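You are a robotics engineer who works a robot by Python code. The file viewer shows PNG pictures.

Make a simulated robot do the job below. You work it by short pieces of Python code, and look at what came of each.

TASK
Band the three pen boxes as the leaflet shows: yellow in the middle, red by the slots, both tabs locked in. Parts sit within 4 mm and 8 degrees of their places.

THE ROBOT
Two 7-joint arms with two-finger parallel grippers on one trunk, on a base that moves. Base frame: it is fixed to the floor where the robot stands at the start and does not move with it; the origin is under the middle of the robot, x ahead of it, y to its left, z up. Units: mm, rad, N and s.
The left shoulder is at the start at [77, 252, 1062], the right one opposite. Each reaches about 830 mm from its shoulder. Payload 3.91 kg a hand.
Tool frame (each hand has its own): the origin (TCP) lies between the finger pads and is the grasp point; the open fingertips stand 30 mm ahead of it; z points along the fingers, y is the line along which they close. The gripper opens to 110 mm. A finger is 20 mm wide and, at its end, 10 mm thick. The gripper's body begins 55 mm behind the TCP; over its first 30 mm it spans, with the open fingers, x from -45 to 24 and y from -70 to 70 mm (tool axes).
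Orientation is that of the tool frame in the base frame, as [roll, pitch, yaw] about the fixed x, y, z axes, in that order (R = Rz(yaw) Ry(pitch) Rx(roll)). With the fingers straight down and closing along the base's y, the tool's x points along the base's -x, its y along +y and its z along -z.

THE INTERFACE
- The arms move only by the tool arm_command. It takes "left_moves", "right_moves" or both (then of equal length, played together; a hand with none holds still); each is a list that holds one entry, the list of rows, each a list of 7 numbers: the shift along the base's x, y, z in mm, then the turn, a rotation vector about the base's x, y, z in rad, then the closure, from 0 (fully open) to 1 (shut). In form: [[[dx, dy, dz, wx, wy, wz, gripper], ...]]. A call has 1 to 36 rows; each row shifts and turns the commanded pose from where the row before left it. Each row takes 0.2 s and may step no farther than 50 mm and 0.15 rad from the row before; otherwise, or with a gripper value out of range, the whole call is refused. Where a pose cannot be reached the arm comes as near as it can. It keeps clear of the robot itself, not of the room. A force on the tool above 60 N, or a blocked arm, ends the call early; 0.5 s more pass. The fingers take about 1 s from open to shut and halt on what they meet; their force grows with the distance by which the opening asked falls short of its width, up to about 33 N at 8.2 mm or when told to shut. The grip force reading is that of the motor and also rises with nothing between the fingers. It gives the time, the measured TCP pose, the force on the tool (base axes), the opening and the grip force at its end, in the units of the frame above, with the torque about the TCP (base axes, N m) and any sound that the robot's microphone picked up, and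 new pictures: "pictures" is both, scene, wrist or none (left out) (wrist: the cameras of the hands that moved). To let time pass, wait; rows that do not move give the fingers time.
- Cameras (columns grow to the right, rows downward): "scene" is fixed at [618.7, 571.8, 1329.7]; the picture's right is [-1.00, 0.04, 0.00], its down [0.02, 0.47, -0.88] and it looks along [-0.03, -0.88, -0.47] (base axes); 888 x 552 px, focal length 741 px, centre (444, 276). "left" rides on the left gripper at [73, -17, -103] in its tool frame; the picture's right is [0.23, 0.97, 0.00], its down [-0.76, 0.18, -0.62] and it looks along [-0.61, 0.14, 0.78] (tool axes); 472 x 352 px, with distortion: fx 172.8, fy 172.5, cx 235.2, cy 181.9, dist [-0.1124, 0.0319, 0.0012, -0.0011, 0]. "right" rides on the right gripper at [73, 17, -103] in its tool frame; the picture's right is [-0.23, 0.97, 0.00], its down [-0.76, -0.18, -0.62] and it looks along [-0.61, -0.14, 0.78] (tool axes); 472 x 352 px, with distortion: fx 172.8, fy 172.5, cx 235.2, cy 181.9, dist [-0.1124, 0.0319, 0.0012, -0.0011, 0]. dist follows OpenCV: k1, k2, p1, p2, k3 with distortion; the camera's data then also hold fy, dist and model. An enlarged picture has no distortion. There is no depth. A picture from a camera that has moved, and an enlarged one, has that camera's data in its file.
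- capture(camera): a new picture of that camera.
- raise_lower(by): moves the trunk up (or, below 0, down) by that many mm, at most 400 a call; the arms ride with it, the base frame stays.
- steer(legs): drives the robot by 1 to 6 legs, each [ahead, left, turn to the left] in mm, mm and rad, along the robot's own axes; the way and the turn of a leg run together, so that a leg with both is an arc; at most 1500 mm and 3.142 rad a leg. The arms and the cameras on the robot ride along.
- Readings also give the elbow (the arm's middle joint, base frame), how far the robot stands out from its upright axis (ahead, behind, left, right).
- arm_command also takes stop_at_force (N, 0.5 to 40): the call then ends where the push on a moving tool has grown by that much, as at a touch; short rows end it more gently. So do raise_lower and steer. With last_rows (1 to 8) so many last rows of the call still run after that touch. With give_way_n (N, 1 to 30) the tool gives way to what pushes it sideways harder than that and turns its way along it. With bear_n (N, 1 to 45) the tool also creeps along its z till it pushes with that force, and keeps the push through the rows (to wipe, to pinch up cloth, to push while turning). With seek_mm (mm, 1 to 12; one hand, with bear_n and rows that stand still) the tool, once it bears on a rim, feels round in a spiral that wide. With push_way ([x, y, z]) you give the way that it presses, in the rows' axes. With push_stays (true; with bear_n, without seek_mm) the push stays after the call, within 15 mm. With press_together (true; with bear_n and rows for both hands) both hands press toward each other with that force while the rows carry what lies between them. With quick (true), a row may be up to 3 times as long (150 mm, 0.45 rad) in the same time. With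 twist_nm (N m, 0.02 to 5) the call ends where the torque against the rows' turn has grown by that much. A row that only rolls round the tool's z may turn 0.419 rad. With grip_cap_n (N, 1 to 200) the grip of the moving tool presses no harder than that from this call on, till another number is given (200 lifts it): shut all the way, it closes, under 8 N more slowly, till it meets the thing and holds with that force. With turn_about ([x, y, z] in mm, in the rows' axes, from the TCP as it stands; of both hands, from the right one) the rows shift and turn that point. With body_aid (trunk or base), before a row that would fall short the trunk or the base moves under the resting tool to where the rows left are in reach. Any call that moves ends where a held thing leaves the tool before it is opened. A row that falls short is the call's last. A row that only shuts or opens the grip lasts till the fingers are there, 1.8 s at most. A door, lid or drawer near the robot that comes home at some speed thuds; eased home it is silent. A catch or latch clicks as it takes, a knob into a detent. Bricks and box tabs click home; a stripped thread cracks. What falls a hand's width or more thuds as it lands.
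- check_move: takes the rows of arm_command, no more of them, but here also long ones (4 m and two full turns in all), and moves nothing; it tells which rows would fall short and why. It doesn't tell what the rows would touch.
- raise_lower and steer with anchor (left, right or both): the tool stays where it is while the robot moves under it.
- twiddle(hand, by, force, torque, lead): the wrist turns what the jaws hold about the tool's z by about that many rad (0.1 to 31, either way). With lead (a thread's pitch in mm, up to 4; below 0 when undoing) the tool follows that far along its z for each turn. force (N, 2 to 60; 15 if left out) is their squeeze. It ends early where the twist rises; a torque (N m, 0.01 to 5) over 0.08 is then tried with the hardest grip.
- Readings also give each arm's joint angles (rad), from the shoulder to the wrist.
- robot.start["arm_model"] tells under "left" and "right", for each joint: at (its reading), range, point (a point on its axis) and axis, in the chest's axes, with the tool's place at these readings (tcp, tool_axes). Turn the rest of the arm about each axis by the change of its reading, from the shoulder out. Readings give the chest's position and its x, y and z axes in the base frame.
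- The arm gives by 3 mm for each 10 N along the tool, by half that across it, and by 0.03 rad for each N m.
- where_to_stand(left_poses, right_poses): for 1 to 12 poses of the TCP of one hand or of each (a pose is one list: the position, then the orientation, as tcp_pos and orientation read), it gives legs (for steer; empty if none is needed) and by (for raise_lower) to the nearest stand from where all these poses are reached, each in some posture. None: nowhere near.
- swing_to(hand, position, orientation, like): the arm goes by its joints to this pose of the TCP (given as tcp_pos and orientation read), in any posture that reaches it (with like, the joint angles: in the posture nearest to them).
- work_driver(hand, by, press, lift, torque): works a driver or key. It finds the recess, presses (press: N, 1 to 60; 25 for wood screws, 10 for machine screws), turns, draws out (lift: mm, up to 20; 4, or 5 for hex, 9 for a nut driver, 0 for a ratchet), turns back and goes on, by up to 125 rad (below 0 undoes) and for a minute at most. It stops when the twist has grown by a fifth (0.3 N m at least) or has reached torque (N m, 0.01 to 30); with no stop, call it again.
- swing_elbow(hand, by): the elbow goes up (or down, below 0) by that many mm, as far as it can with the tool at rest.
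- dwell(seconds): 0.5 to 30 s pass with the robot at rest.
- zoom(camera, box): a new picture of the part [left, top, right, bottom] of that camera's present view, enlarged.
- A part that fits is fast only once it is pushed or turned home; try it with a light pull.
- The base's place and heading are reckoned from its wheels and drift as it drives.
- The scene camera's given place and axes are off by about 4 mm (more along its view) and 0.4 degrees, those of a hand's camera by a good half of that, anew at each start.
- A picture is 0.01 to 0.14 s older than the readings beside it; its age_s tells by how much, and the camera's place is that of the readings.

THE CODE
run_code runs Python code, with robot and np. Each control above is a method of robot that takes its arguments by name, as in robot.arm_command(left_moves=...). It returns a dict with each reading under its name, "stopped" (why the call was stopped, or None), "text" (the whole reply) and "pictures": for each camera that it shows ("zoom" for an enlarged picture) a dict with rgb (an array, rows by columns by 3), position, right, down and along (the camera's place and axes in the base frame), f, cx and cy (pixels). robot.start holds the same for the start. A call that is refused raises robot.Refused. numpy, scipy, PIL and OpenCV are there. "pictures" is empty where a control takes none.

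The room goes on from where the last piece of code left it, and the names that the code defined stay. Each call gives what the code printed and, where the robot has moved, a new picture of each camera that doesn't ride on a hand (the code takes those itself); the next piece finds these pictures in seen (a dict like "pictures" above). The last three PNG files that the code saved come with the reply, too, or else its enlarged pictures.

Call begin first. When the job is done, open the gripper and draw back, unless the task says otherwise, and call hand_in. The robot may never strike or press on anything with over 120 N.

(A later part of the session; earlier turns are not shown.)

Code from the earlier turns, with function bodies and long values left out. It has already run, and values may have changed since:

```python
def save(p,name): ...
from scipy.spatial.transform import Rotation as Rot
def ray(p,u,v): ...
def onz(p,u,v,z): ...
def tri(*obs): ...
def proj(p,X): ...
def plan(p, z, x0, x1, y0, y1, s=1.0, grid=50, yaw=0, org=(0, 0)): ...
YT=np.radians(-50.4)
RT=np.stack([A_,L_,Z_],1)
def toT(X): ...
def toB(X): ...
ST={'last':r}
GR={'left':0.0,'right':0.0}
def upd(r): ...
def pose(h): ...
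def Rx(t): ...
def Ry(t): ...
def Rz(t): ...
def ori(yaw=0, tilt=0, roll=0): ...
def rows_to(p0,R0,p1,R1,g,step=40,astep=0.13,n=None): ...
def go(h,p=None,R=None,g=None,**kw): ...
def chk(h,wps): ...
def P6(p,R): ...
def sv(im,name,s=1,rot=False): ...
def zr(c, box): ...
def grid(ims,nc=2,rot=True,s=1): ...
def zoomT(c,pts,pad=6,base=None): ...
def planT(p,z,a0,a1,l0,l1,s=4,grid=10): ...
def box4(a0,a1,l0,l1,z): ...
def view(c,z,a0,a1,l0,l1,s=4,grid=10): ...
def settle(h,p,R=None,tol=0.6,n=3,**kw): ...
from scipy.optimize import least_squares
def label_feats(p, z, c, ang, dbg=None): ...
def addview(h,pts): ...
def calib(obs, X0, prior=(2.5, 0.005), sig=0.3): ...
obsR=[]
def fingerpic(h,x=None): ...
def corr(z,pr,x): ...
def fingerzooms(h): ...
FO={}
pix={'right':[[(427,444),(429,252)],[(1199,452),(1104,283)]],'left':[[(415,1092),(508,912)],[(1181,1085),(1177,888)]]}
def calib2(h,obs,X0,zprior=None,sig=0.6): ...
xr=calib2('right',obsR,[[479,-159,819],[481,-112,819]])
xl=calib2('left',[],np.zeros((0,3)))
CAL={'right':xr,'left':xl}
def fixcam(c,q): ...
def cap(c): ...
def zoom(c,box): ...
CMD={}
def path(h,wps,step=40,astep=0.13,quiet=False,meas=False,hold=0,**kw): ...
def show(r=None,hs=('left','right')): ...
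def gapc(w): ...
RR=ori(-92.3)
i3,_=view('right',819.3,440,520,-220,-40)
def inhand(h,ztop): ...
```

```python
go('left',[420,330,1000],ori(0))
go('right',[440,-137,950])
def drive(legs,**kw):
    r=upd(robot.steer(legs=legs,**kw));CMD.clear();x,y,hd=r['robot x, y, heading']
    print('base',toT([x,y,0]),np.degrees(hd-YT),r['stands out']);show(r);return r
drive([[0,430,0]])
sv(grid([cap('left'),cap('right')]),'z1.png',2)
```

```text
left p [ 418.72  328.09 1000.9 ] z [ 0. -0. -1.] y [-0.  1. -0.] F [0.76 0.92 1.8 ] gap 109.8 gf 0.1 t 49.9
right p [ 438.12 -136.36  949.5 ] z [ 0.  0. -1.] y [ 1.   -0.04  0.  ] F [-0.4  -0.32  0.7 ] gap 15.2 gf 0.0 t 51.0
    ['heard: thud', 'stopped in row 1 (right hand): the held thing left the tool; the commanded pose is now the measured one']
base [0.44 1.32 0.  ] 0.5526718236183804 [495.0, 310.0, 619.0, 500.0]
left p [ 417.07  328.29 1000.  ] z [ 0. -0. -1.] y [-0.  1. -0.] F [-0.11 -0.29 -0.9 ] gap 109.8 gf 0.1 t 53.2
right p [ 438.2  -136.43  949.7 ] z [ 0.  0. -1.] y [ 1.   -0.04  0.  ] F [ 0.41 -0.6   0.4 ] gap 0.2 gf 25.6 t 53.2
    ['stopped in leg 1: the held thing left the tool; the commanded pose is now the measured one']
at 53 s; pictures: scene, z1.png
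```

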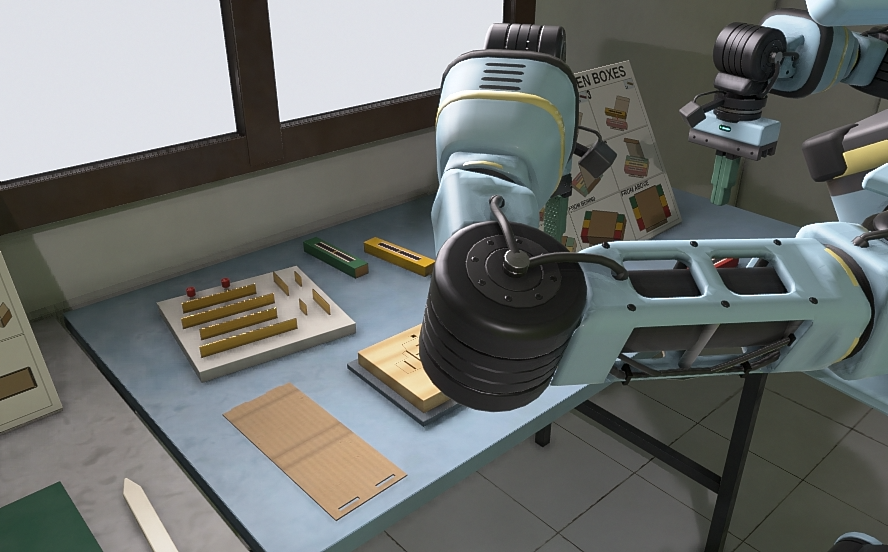

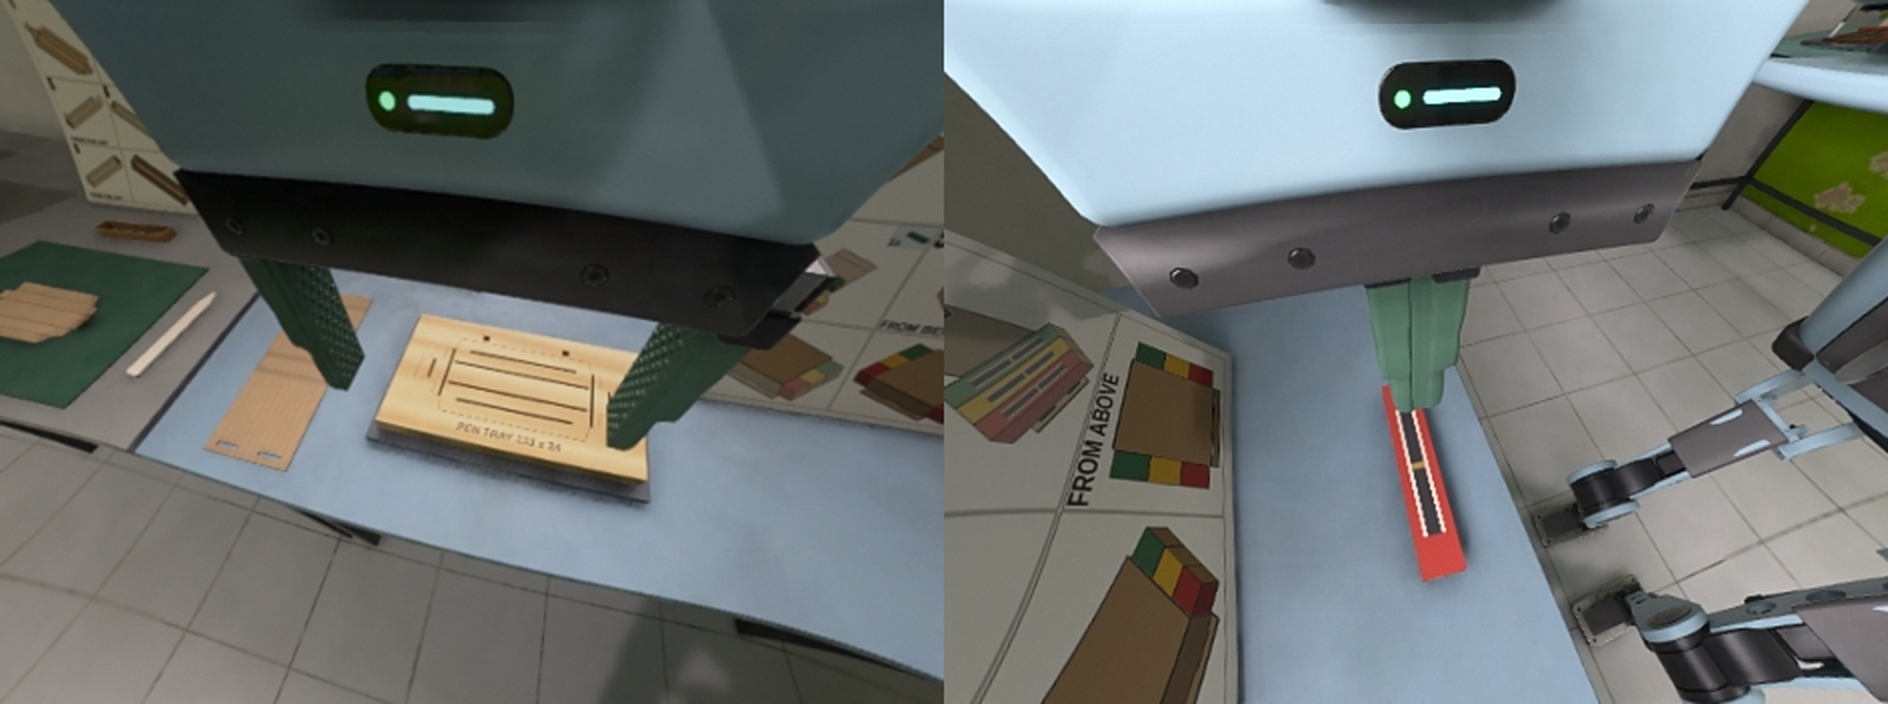

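```python
import os,glob
fs=sorted(glob.glob('**/*',recursive=True),key=os.path.getmtime);print(fs[-30:])
p,R=pose('right');q=cap('right')
for zz in (13.5,18,22,26):
    print(zz,(np.array([472,352])-1-proj(q,toB(np.array([[0,0,zz],[67,13.2,zz],[67,-13.2,zz],[45,6.5,zz]])@R.T+p))).ravel()*2)
i3,zq=view('right',819.3,380,480,-220,-40);sv(i3,'z1.png',1.5)
```

```text
['pics/106_right.png', 'pics/038_left.png', 'pics/040_scene.png', 'pics/083_right.png', 'pics/025_zoom.png', 'pics/003_zoom.png', 'pics/102_zoom.json', 'pics/072_zoom.png', 'pics/028_zoom.png', 'pics/096_right.json', 'pics/120_right.png', 'pics/008_right.json', 'pics/002_zoom.png', 'pics/028_zoom.json', 'pics/079_right.json', 'pics/022_right.json', 'pics/067_right.json', 'pics/026_zoom.png', 'pics/005_zoom.json', 'pics/001_scene.json', 'pics/068_zoom.json', 'pics/000_right.json', 'pics/126_right.png', 'pics/008_right.png', 'pics/031_zoom.png', 'printed.txt', 'z2.png', 'z3.png', 'z1.png', 'pics']
13.5 [467.85 364.64 474.85 555.39 558.93 532.44 479.   478.2 ]
18 [467.95 370.7  474.75 556.81 555.97 534.65 478.78 481.98]
22 [468.04 375.84 474.67 557.99 553.5  536.49 478.6  485.13]
26 [468.12 380.76 474.59 559.09 551.18 538.22 478.42 488.12]
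at 53 s; pictures: z1.png
```

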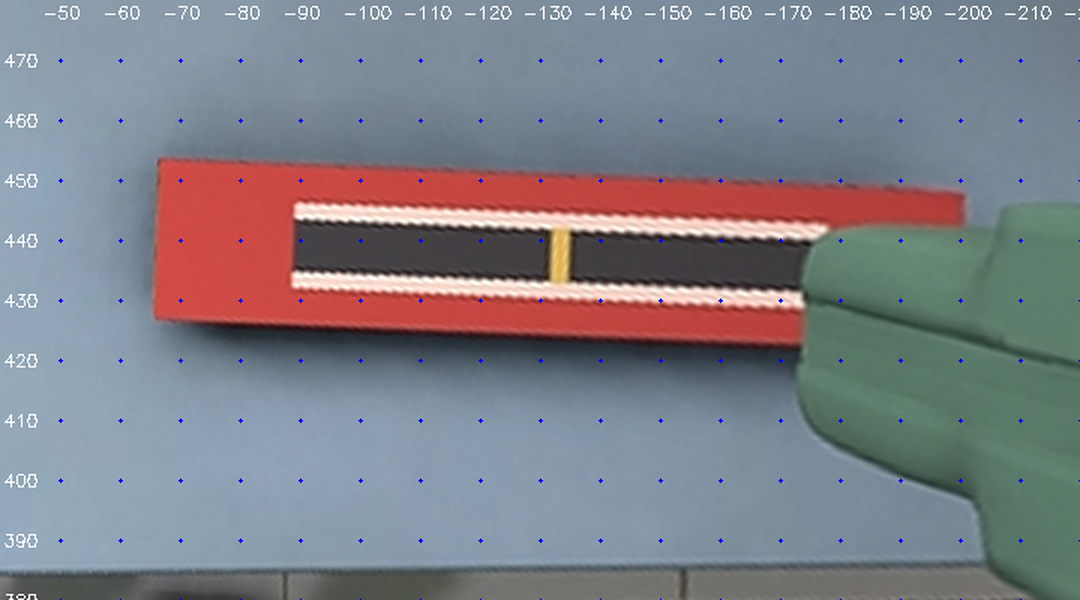

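```python
go('right',[438,-134,900],ori(-92.3),gapc(50),step=25,hold=2)
z=zoomT('right',box4(420,455,-195,-75,819.3));f,A=label_feats(z,819.3,(438,-134),88);print(f,A)
c=(f[0]+f[1])/2;ang=np.degrees(np.arctan2(*(f[1]-f[0])[[1,0]]));print(c,ang)
go('right',[c[0],c[1],850],ori(ang-180),step=20)
go('right',[c[0],c[1],833],step=6,hold=1)
go('right',None,None,1.0,grip_cap_n=16,hold=3)
def inhand(h,zt=13.5):
    # label centre in the tool frame, assuming the top at tool z=zt; also the bars' spacing (46.0 if right)
    p,R=pose(h);ang=np.degrees(np.arctan2(R[1,0],R[0,0]));ztop=p[2]-zt
    z=zoomT(h,np.array([[60,20,0],[60,-20,0],[-55,20,0],[-55,-20,0]])@R.T+[p[0],p[1],ztop],pad=3)
    f,A=label_feats(z,ztop,p[:2],ang);f=[R.T@(x-p) for x in f];print('inhand',f,A);return f
inhand('right')
go('right',[c[0],c[1],843],step=5);inhand('right')
path('right',[([c[0]+15,c[1],848],),([c[0],c[1],843],),([c[0]+15,c[1],848],),([c[0],c[1],843],)],step=16);inhand('right')
r=upd(robot.dwell(seconds=3));show(r,('right',));inhand('right')
sv(cap('right'),'z1.png',2,True)
```

```text
right p [ 437.6  -133.86  899.4 ] z [ 0.  0. -1.] y [ 1.   -0.04  0.  ] F [0.64 0.77 0.4 ] gap 50.5 gf 0.0 t 54.1
[array([ 436.24, -155.67,  819.3 ]), array([ 438.1 , -109.92,  819.3 ])] [351, 346]
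[ 437.17 -132.79  819.3 ] 87.67081572885465
right p [ 435.65 -131.98  850.  ] z [ 0.  0. -1.] y [ 1.   -0.04  0.  ] F [-0.15  0.13 -0.8 ] gap 50.5 gf 0.1 t 55.1
right p [ 437.74 -132.28  833.9 ] z [ 0.  0. -1.] y [ 1.   -0.04  0.  ] F [0.28 0.81 0.1 ] gap 50.5 gf 0.0 t 56.1
right p [ 437.74 -132.28  833.6 ] z [ 0.  0. -1.] y [ 1.   -0.04  0.  ] F [-0.58  0.09 -0.8 ] gap 25.8 gf 14.9 t 58.1
inhand [array([-23.23,  -0.28,  13.48]), array([21.73, -0.85, 13.52])] [409, 349]
right p [ 438.89 -132.46  840.3 ] z [ 0.  0. -1.] y [ 1.   -0.04  0.  ] F [ 0.46 -0.38 -1.2 ] gap 25.8 gf 14.6 t 58.8
inhand [array([-26.17,  -0.48,  13.47]), array([19.7 , -1.09, 13.52])] [429, 366]
right p [ 436.71 -131.95  842.9 ] z [ 0.  0. -1.] y [ 1.   -0.04  0.  ] F [ 0.35 -0.68  0.3 ] gap 25.8 gf 13.9 t 60.0
inhand [array([-24.32,  -0.44,  13.43]), array([20.81, -0.9 , 13.56])] [388, 346]
right p [ 436.82 -131.66  842.6 ] z [ 0.  0. -1.] y [ 1.   -0.04  0.  ] F [ 0.   0.  -0.1] gap 25.8 gf 15.0 t 63.0
inhand [array([-24.52,  -0.54,  13.43]), array([20.78, -0.91, 13.56])] [383, 343]
at 63 s; pictures: scene, z1.png
```

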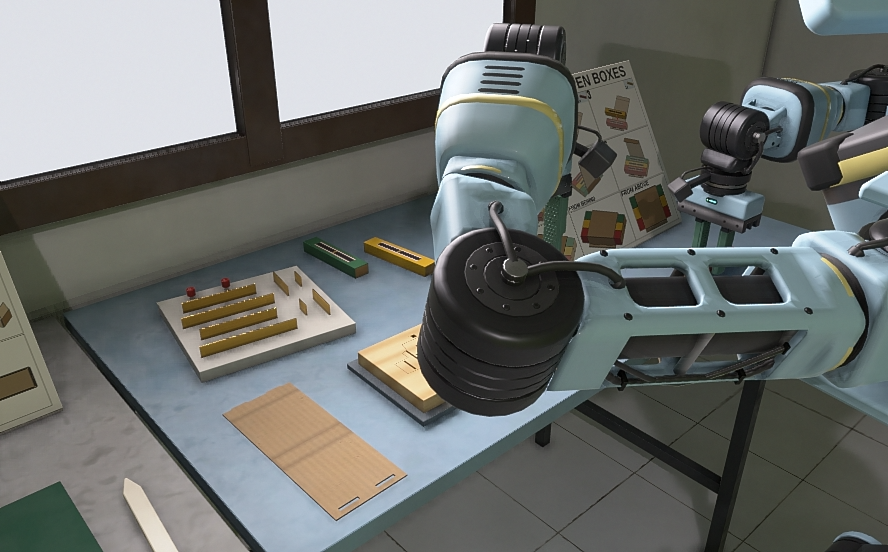

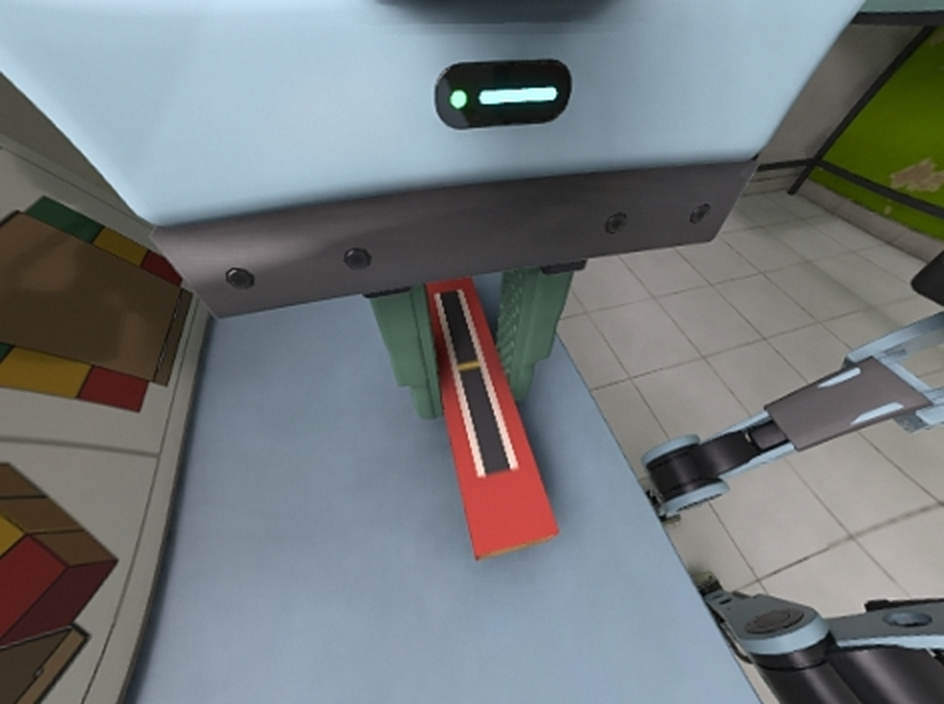

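```python
def still(t=0.5):
    return upd(robot.dwell(seconds=t))
path('right',[([c[0]+30,c[1],865],),([c[0],c[1],843],),([c[0]+30,c[1],865],),([c[0],c[1],843],)],step=40);still();inhand('right')
go('right',[440,-133,895],step=15);still();inhand('right')
```

```text
right p [ 438.86 -132.17  841.5 ] z [ 0.  0. -1.] y [ 1.   -0.04  0.  ] F [ 0.45 -0.24 -0.2 ] gap 25.8 gf 14.4 t 64.3
inhand [array([-25.93,  -1.45,  13.42]), array([19.81, -1.98, 13.55])] [413, 359]
right p [ 439.28 -132.13  896.6 ] z [ 0.  0. -1.] y [ 1.   -0.04  0.  ] F [-0.26  0.47 -1.2 ] gap 25.8 gf 14.8 t 65.9
inhand [array([-24.23,   1.67,  13.43]), array([20.5 ,  0.99, 13.56])] [406, 349]
at 66 s; pictures: scene, 159_zoom.png, 163_zoom.png
```

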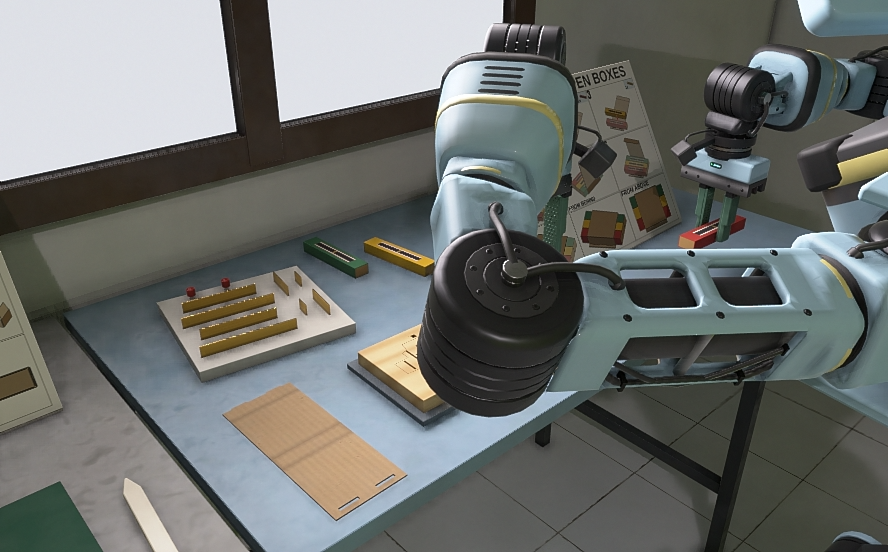

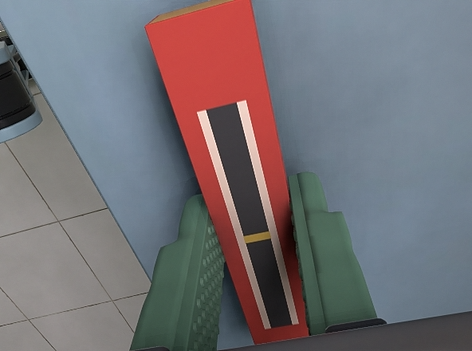

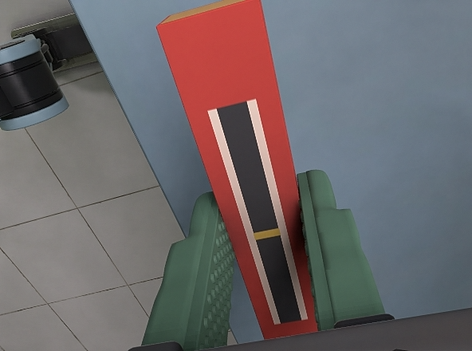

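```python
def campose(h,q):
    # tcp position implied by a raw picture's camera data
    p,R=pose(h);off=np.array([73,17 if h=='right' else -17,-103.])
    return toT(q['position'])-R@off
go('right',[455,-133,900],step=15)
for i in range(8):
    rr=robot.capture(camera='right');r=still()
    print(campose('right',rr['pictures']['right']),pose('right')[0],r['time'],toT(r['chest position']),rr['pictures']['right']['age_s'])
print(rr.keys())
```

```text
right p [ 455.   -130.86  900.7 ] z [ 0.  0. -1.] y [ 1.   -0.04  0.  ] F [-0.47 -0.26 -1.6 ] gap 25.8 gf 14.8 t 67.3
[ 454.83 -131.93  902.23] [ 455.28 -130.83  900.7 ] 67.8 [  60.02    0.7  1069.7 ] 0.028
[ 455.11 -131.9   902.13] [ 455.21 -130.77  900.6 ] 68.3 [  60.02    0.7  1069.7 ] 0.04
[ 455.04 -131.84  902.13] [ 455.14 -130.85  900.6 ] 68.8 [  60.02    0.7  1069.7 ] 0.051
[ 454.97 -131.91  902.13] [ 455.14 -130.85  900.6 ] 69.3 [  60.02    0.7  1069.7 ] 0.03
[ 455.05 -131.98  902.13] [ 455.22 -130.91  900.6 ] 69.8 [  60.02    0.7  1069.7 ] 0.041
[ 455.05 -131.98  902.13] [ 455.14 -130.85  900.6 ] 70.3 [  60.02    0.7  1069.7 ] 0.053
[ 455.05 -131.98  902.13] [ 455.14 -130.85  900.6 ] 70.8 [  60.02    0.7  1069.7 ] 0.031
[ 455.05 -131.98  902.13] [ 455.14 -130.85  900.6 ] 71.3 [  60.02    0.7  1069.7 ] 0.043
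dict_keys(['stopped', 'text', 'taken', 'pictures'])
at 71 s; pictures: scene
```

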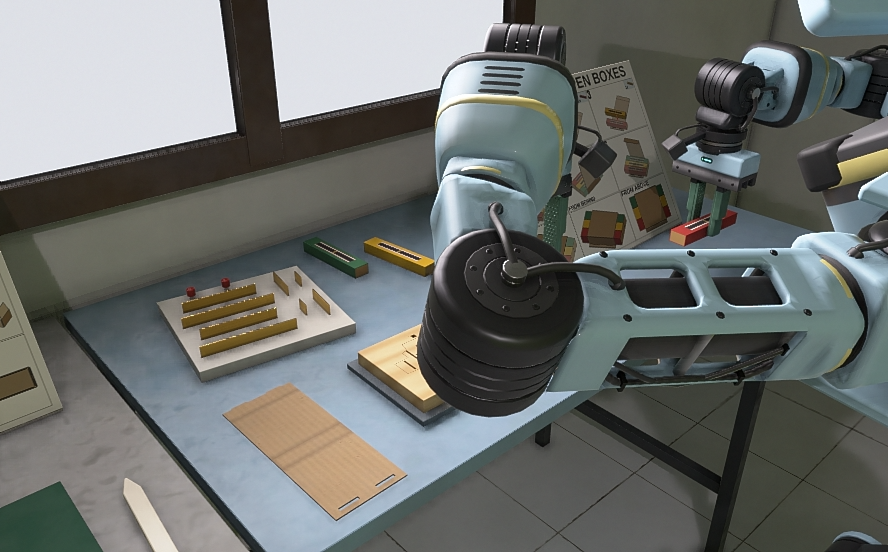

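```python
for d in ([10,0,0],[0,0,0],[0,10,0],[0,0,0],[0,0,10],[0,0,0],[2,0,0],[0,0,0],[0,0,2],[0,0,0]):
    go('right',np.array([455,-133,900])+d,step=5,quiet=True);still()
    rr=robot.capture(camera='right');q=rr['pictures']['right']
    print(d,campose('right',q)-CMD['right'][0],pose('right')[0]-CMD['right'][0])
```

```text
[10, 0, 0] [-0.32  1.37  1.83] [0.79 0.74 0.1 ]
[0, 0, 0] [-0.55  1.39  1.53] [ 0.23  1.95 -0.1 ]
[0, 10, 0] [-0.15  0.66  1.63] [0.79 1.09 0.3 ]
[0, 0, 0] [0.38 1.26 2.13] [1.2  1.54 0.  ]
[0, 0, 10] [-1.95  0.33  0.63] [ 1.07  0.61 -0.9 ]
[0, 0, 0] [-0.5   0.04  1.63] [ 0.59  0.49 -2.2 ]
[2, 0, 0] [-0.42 -0.12 -0.57] [-0.01  0.62 -1.9 ]
[0, 0, 0] [0.2  0.11 1.63] [ 1.57  0.58 -1.  ]
[0, 0, 2] [-0.96  1.2   0.33] [ 0.47  0.19 -1.6 ]
[0, 0, 0] [-0.    0.02  1.83] [ 0.52  0.41 -0.5 ]
at 83 s; pictures: scene
```

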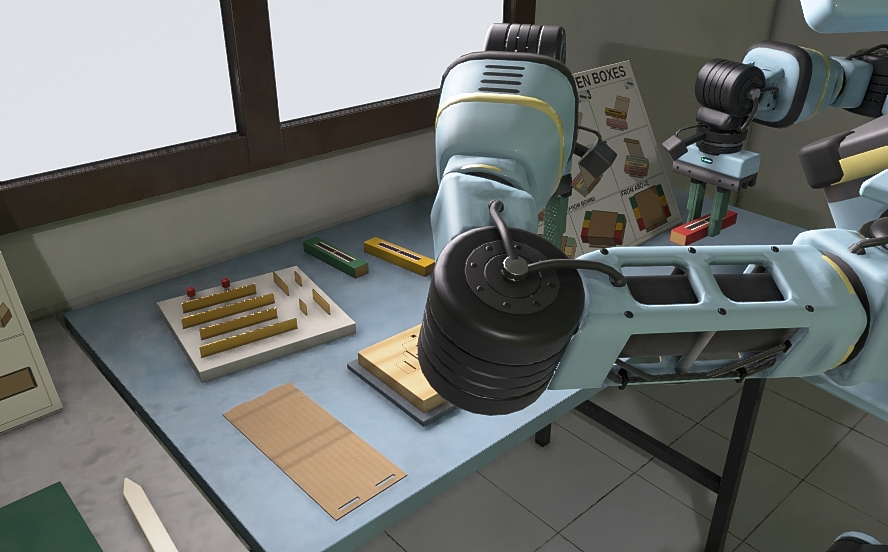

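```python
go('right',[455,-133,905],step=10)
drive([[0,430,0]])
sv(grid([cap('left'),cap('right')]),'z1.png',2)
```

```text
right p [ 455.74 -131.86  904.6 ] z [ 0.  0. -1.] y [ 1.   -0.04  0.  ] F [ 0.23 -0.19 -0.2 ] gap 25.8 gf 13.7 t 83.4
base [ -5.65 433.22   0.  ] -0.0775817510255257 [511.0, 311.0, 620.0, 493.0]
left p [ 419.13  760.32 1000.8 ] z [-0. -0. -1.] y [ 0.  1. -0.] F [ 0.47  0.26 -0.9 ] gap 109.8 gf 0.0 t 87.5
right p [451.73 298.96 904.4 ] z [ 0.  0. -1.] y [ 1.   -0.05  0.  ] F [ 0.17 -0.27 -0.4 ] gap 25.8 gf 14.5 t 87.5
at 88 s; pictures: scene, z1.png
```

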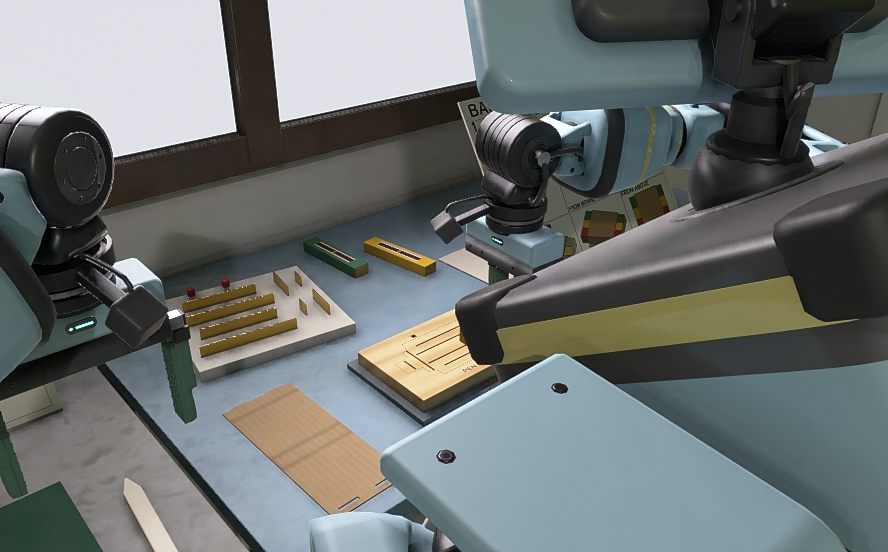

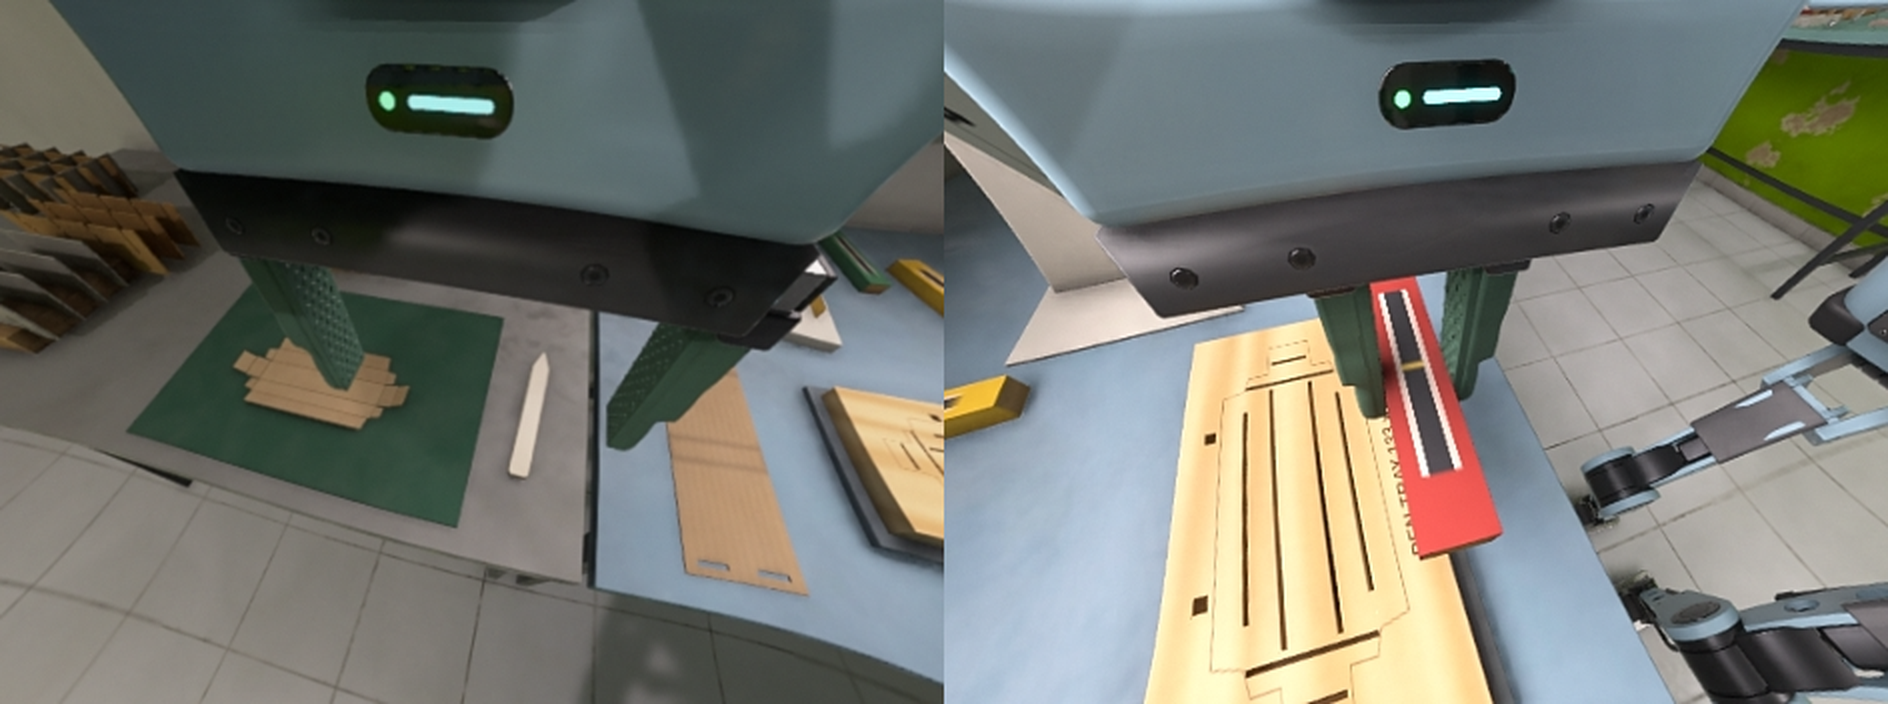

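```python
go('right',[450,470,905],ori(-90),step=20)
go('right',[425,540,870],ori(-88.5),step=15);still()
sv(cap('right'),'z1.png',2,True)
i1,zq=view('right',802.3,380,530,470,620,s=6)
i2,zq2=view('left',802.3,380,530,470,620,s=6)
sv(np.hstack([i1,i2]),'z2.png')
```

```text
right p [448.06 469.29 906.7 ] z [-0. -0. -1.] y [ 1.  0. -0.] F [ 0.53 -0.31  0.4 ] gap 25.8 gf 14.1 t 89.8
right p [424.58 539.59 869.5 ] z [ 0. -0. -1.] y [1.   0.02 0.  ] F [-0.23  0.19  0.6 ] gap 25.8 gf 14.6 t 91.5
at 92 s; pictures: scene, z1.png, z2.png
```

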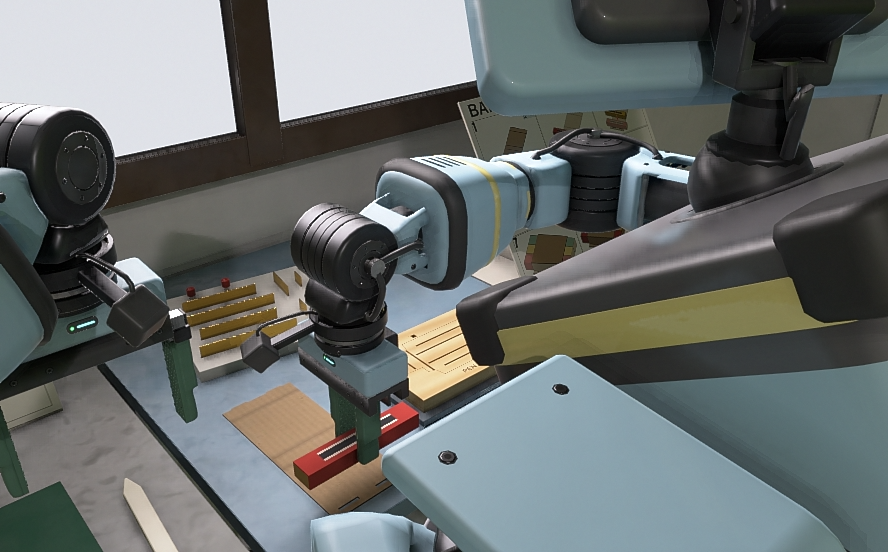

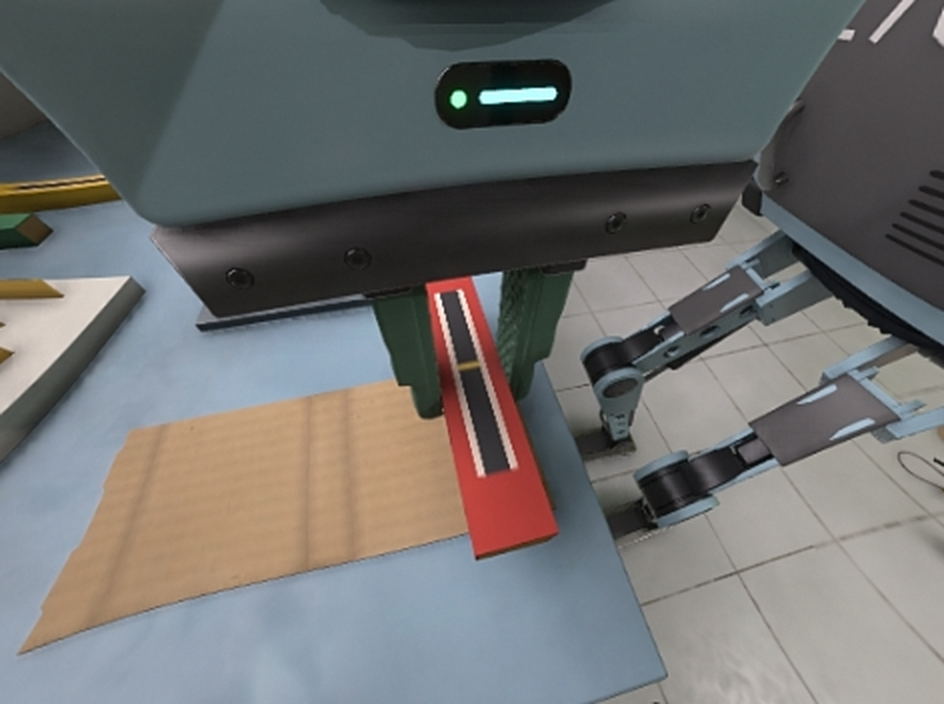

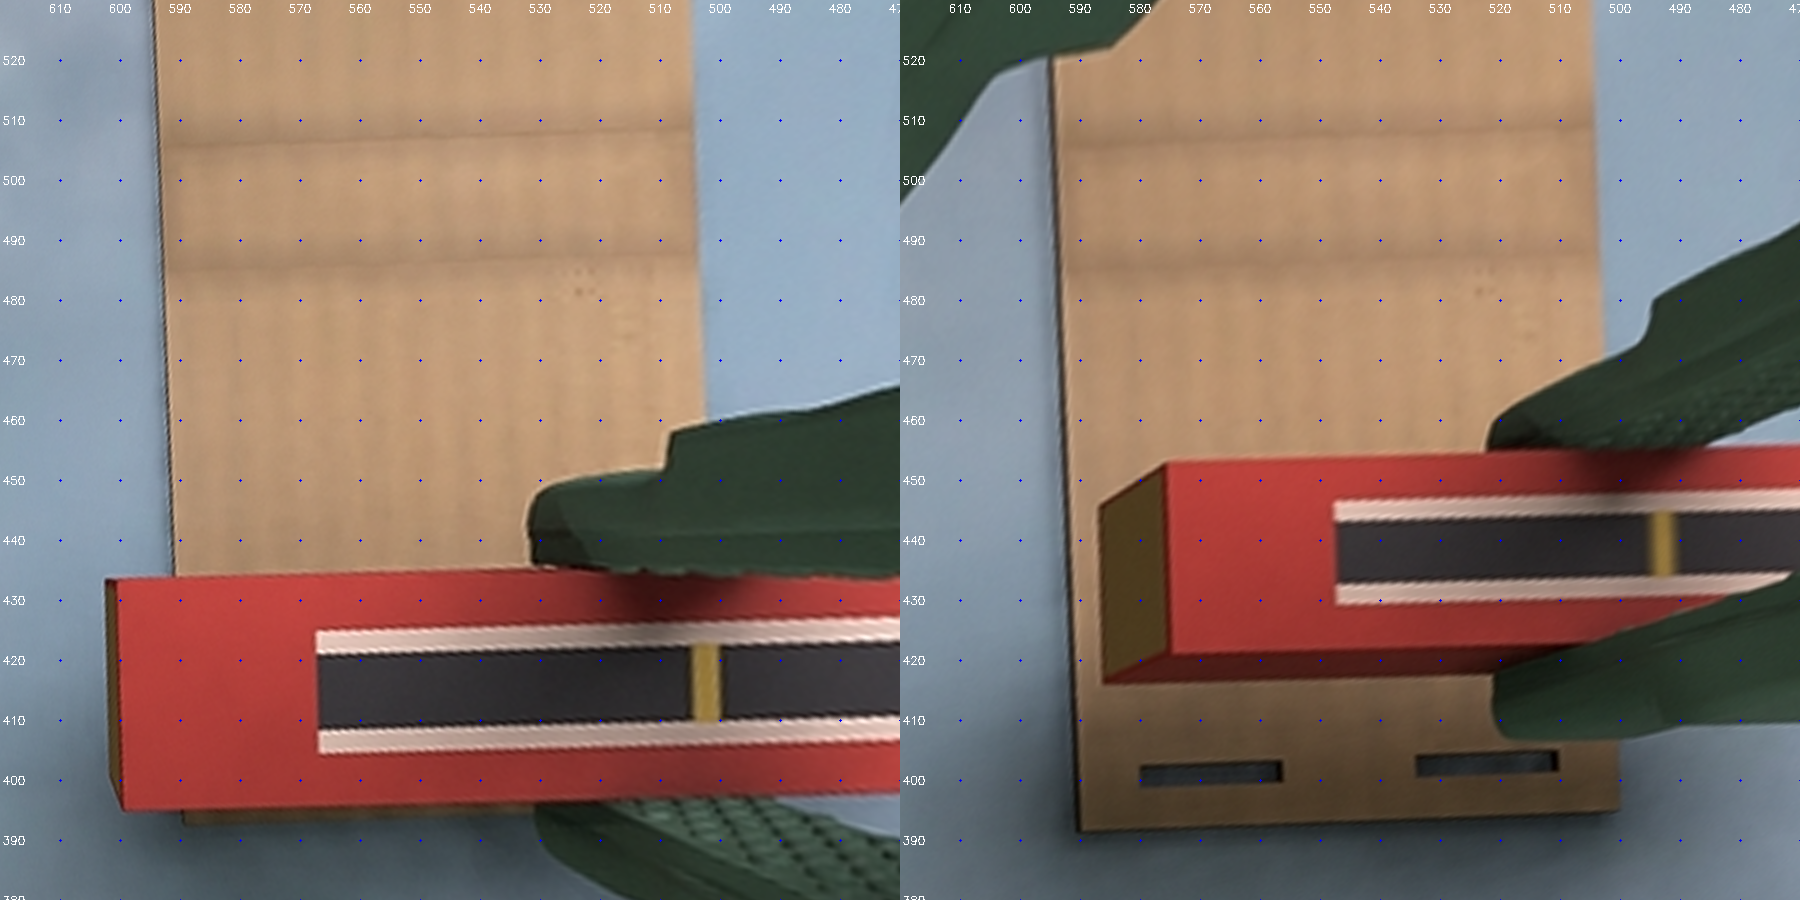

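```python
RP=ori(-88.1)
go('right',[418,547.3,842],RP,step=8,hold=1)
go('right',[418,547.3,832],step=1.0,stop_at_force=1.5)
r=still();show(r,('right',))
i1,zq=view('right',802.3,380,530,470,620,s=6)
i2,zq2=view('left',802.3,380,530,470,620,s=6)
sv(np.hstack([i1,i2]),'z2.png')
```

```text
right p [417.45 546.66 843.9 ] z [ 0. -0. -1.] y [1.   0.03 0.  ] F [ 0.46  0.4  -0.7 ] gap 25.8 gf 14.0 t 93.1
right p [417.69 547.11 834.3 ] z [ 0. -0. -1.] y [1.   0.03 0.  ] F [-0.05 -0.22  0.7 ] gap 25.8 gf 14.3 t 95.7
    ["stopped in row 10 (right hand): the force on the tool changed by as much as was asked; the commanded pose now lies on the row's line, as far along as the tool got"]
right p [417.77 547.04 834.3 ] z [ 0. -0. -1.] y [1.   0.03 0.  ] F [0.06 0.08 0.3 ] gap 25.8 gf 14.7 t 96.2
at 96 s; pictures: scene, z2.png
```

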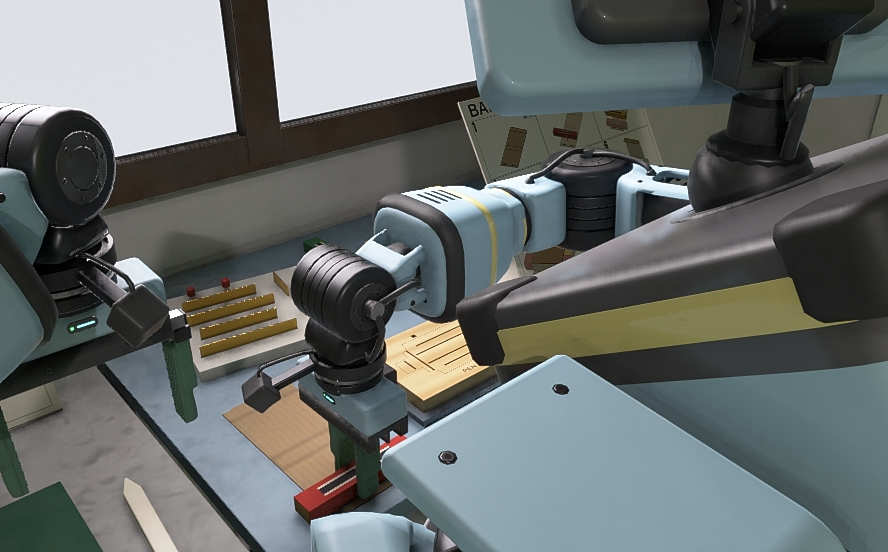

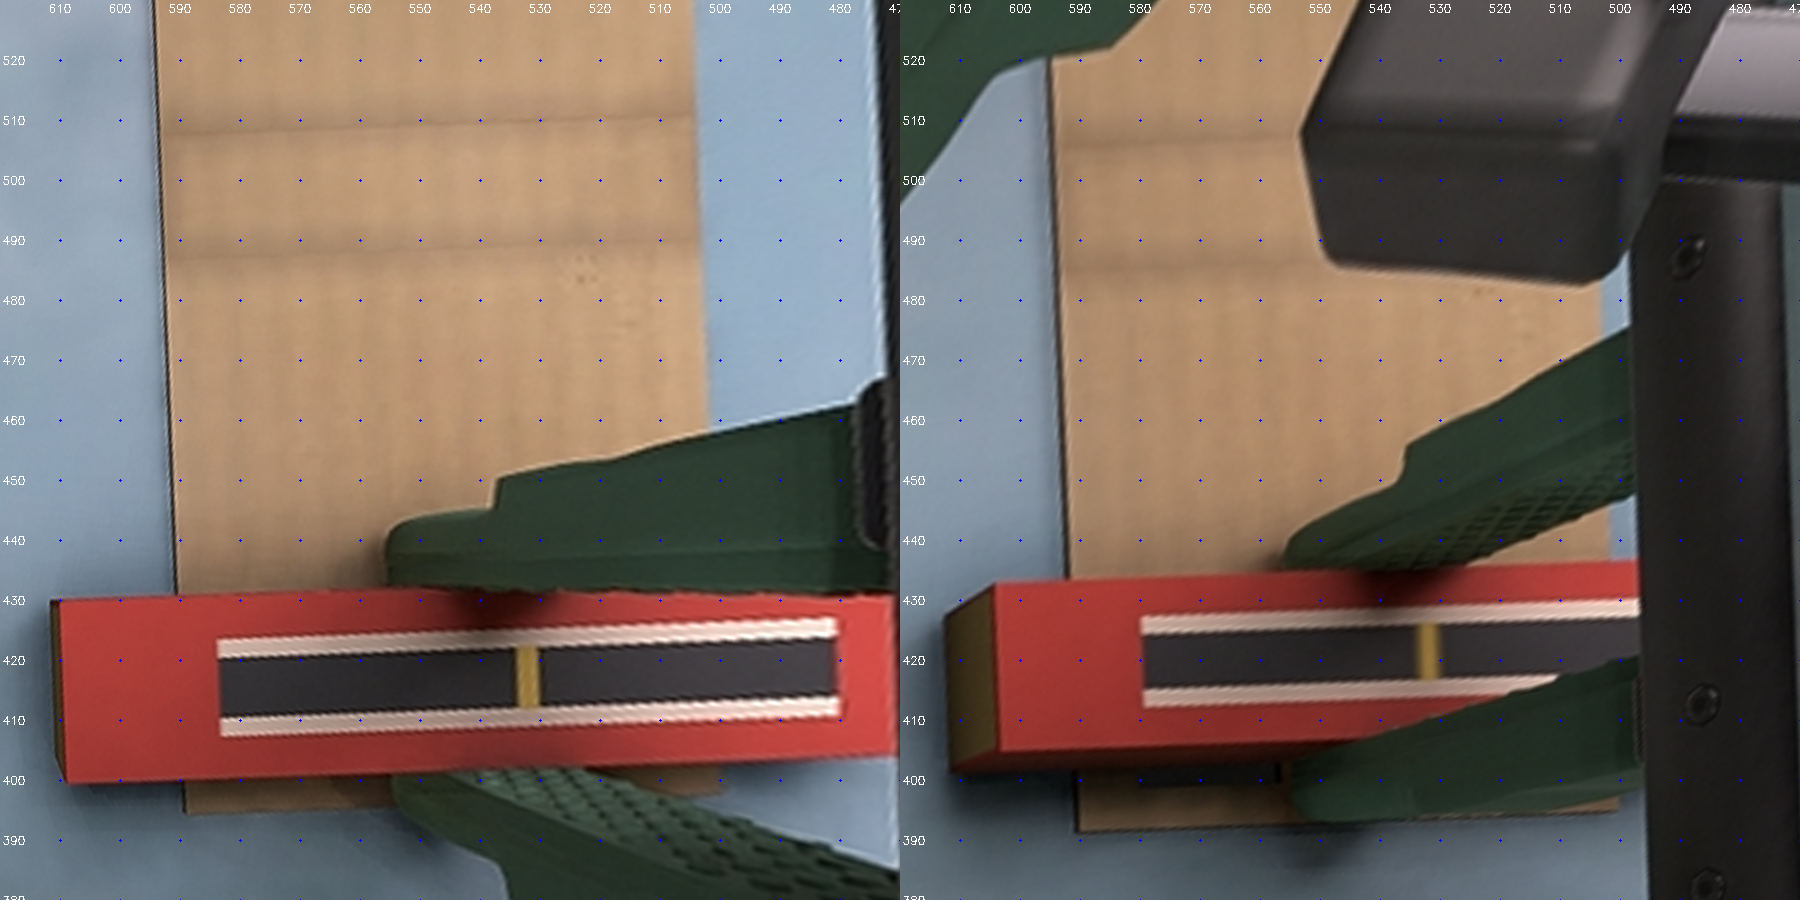

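```python
p0=CMD['right'][0].copy()
path('right',[(p0+[0,0,2.5],),(p0+[1.5,1,2.5],),(p0+[1.5,1,0.2],)],step=1.5,hold=1)
go('right',None,None,gapc(38),hold=3)
go('right',p0+[1.5,1,30],step=8)
go('right',[425,540,900],None,0.0,step=20);still()
i1,zq=view('right',802.3,380,530,470,620,s=6)
i2,zq2=view('left',802.3,380,530,470,620,s=6)
sv(np.hstack([i1,i2]),'z2.png')
```

```text
right p [420.48 548.43 834.3 ] z [-0.  0. -1.] y [ 1.    0.03 -0.  ] F [ 0.77  0.14 -0.1 ] gap 25.8 gf 14.0 t 97.6
right p [420.56 548.37 834.3 ] z [-0.  0. -1.] y [ 1.    0.03 -0.  ] F [-0.73  0.22  0.2 ] gap 37.8 gf 0.0 t 98.8
right p [418.37 548.23 863.  ] z [ 0.  0. -1.] y [1.   0.03 0.  ] F [-0.08  0.06  0.9 ] gap 37.8 gf 0.0 t 100.1
right p [424.35 540.56 898.2 ] z [-0.  0. -1.] y [ 1.    0.03 -0.  ] F [-0.32 -0.39 -0.3 ] gap 110.1 gf 0.1 t 101.1
at 102 s; pictures: scene, z2.png
```

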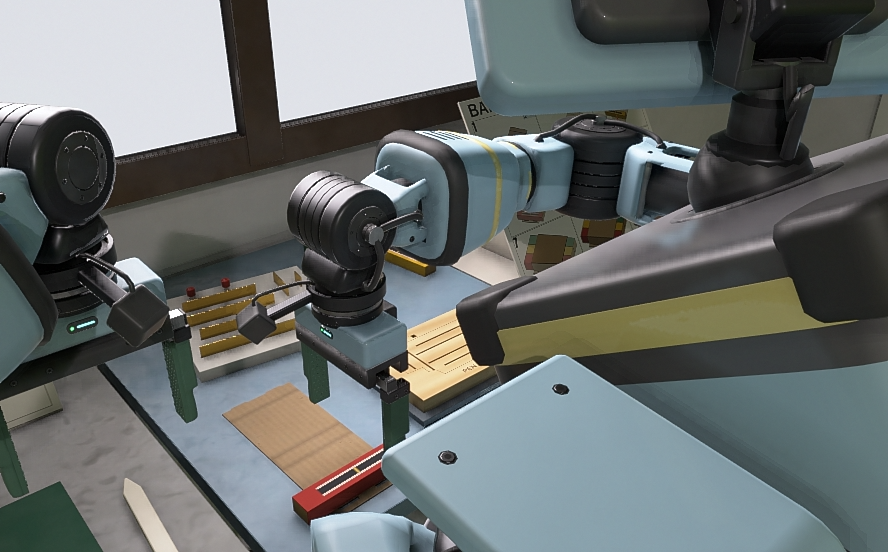

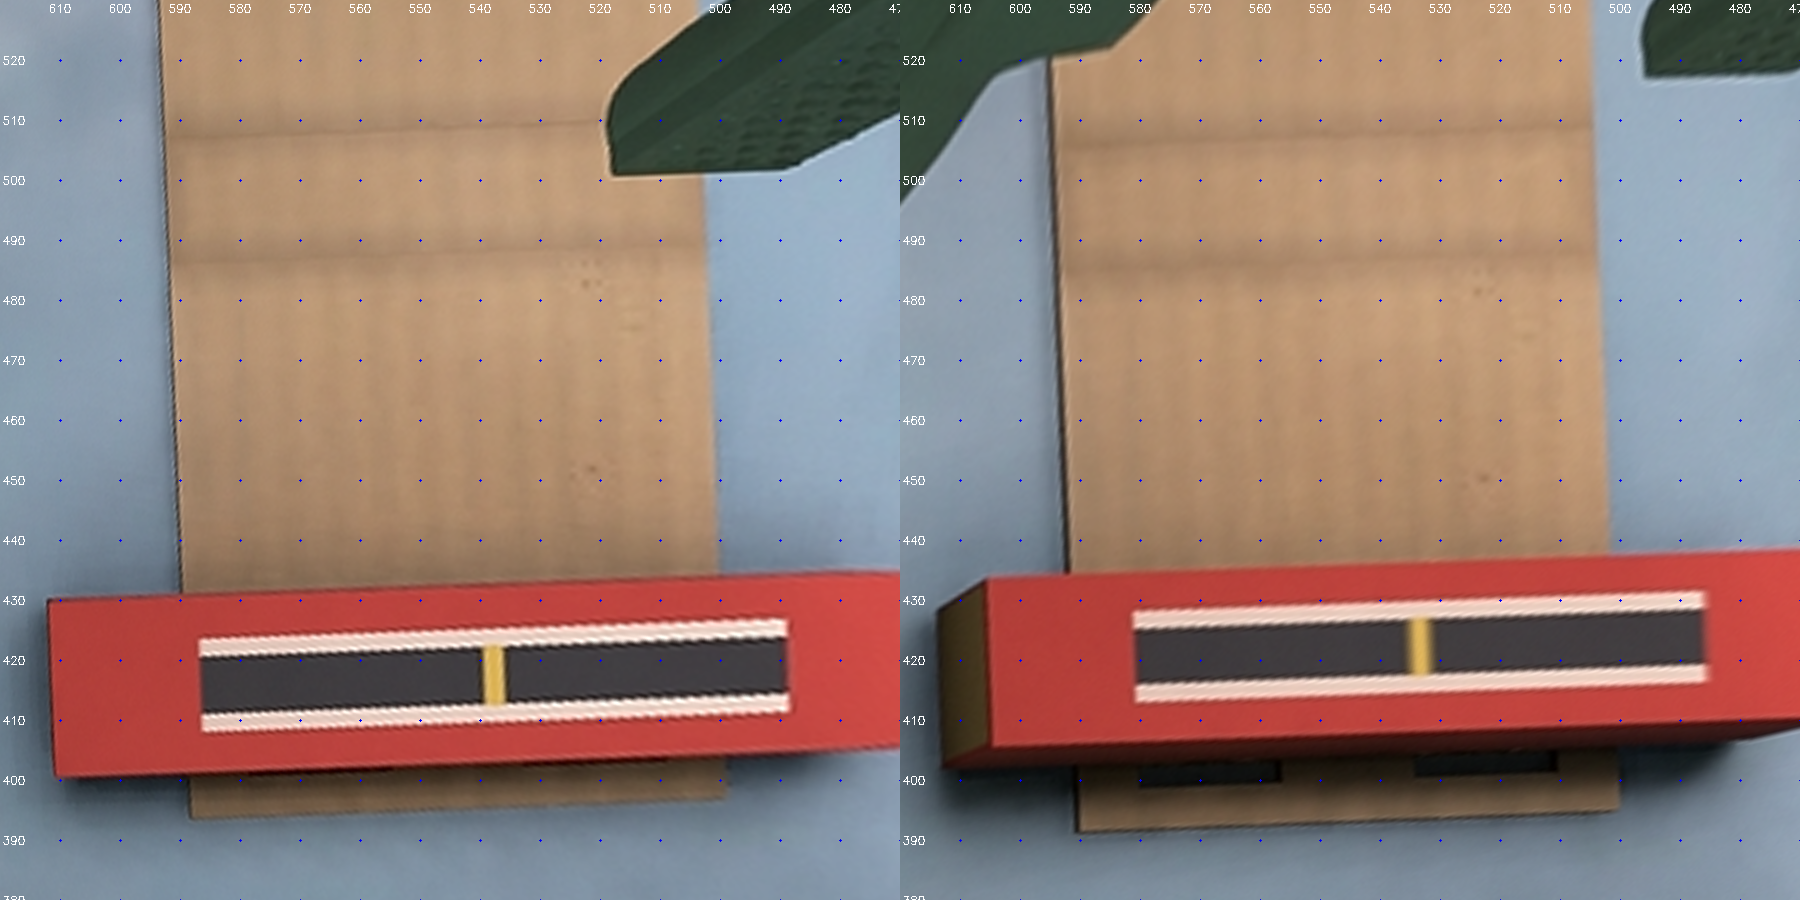

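```python
S2=cap('scene')
q1=cap('right')
go('right',[430,480,930],ori(-60),step=30);
go('right',[450,350,960],ori(0),step=30);still()
q2=cap('right')
sv(grid([q1,q2]),'z1.png',2)
for t in (0,20,35):
    print(t);chk('right',[([790,190,840],ori(0,t))]);chk('right',[([845,275,840],ori(0,t))])
```

```text
right p [430.03 478.24 928.1 ] z [ 0.  0. -1.] y [0.87 0.5  0.  ] F [-0.7  -0.85  1.2 ] gap 110.1 gf 0.0 t 102.8
right p [450.15 351.02 959.7 ] z [ 0.  0. -1.] y [0.01 1.   0.  ] F [-0.65  0.15  0.5 ] gap 110.1 gf 0.1 t 105.1
0
right hand would fall short: row 1 (row 1: joint 7 at its end (1 is at the shoulder); short by 84.0 mm and 0.0 rad; no clear posture reaches the last pose from here; it does with the base 100.0 mm ahead and 0.0 to the left and the trunk moved by -150.0; with body_aid the robot looks for a place from which the rows are in reach)
right hand would fall short: row 1 (row 1: the arm is stretched; short by 145.0 mm and 0.0 rad; no clear posture reaches the last pose from here; it does with the base 200.0 mm ahead and 0.0 to the left; with body_aid the robot looks for a place from which the rows are in reach)
20
right hand would fall short: row 1 (row 1: joint 7 at its end (1 is at the shoulder); short by 12.0 mm and 0.0 rad; the last pose is in reach with the trunk moved by -50.0 mm; with body_aid the robot looks for a place from which the rows are in reach)
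right hand would fall short: row 1 (row 1: the arm is stretched; short by 91.0 mm and 0.07 rad; no clear posture reaches the last pose from here; it does with the base 100.0 mm ahead and 0.0 to the left and the trunk moved by -150.0; with body_aid the robot looks for a place from which the rows are in reach)
35
every row is in reach
right hand would fall short: row 1 (row 1: the arm is stretched; short by 41.0 mm and 0.052 rad; the last pose is in reach with the trunk moved by -150.0 mm; with body_aid the robot looks for a place from which the rows are in reach)
at 106 s; pictures: scene, z1.png
```

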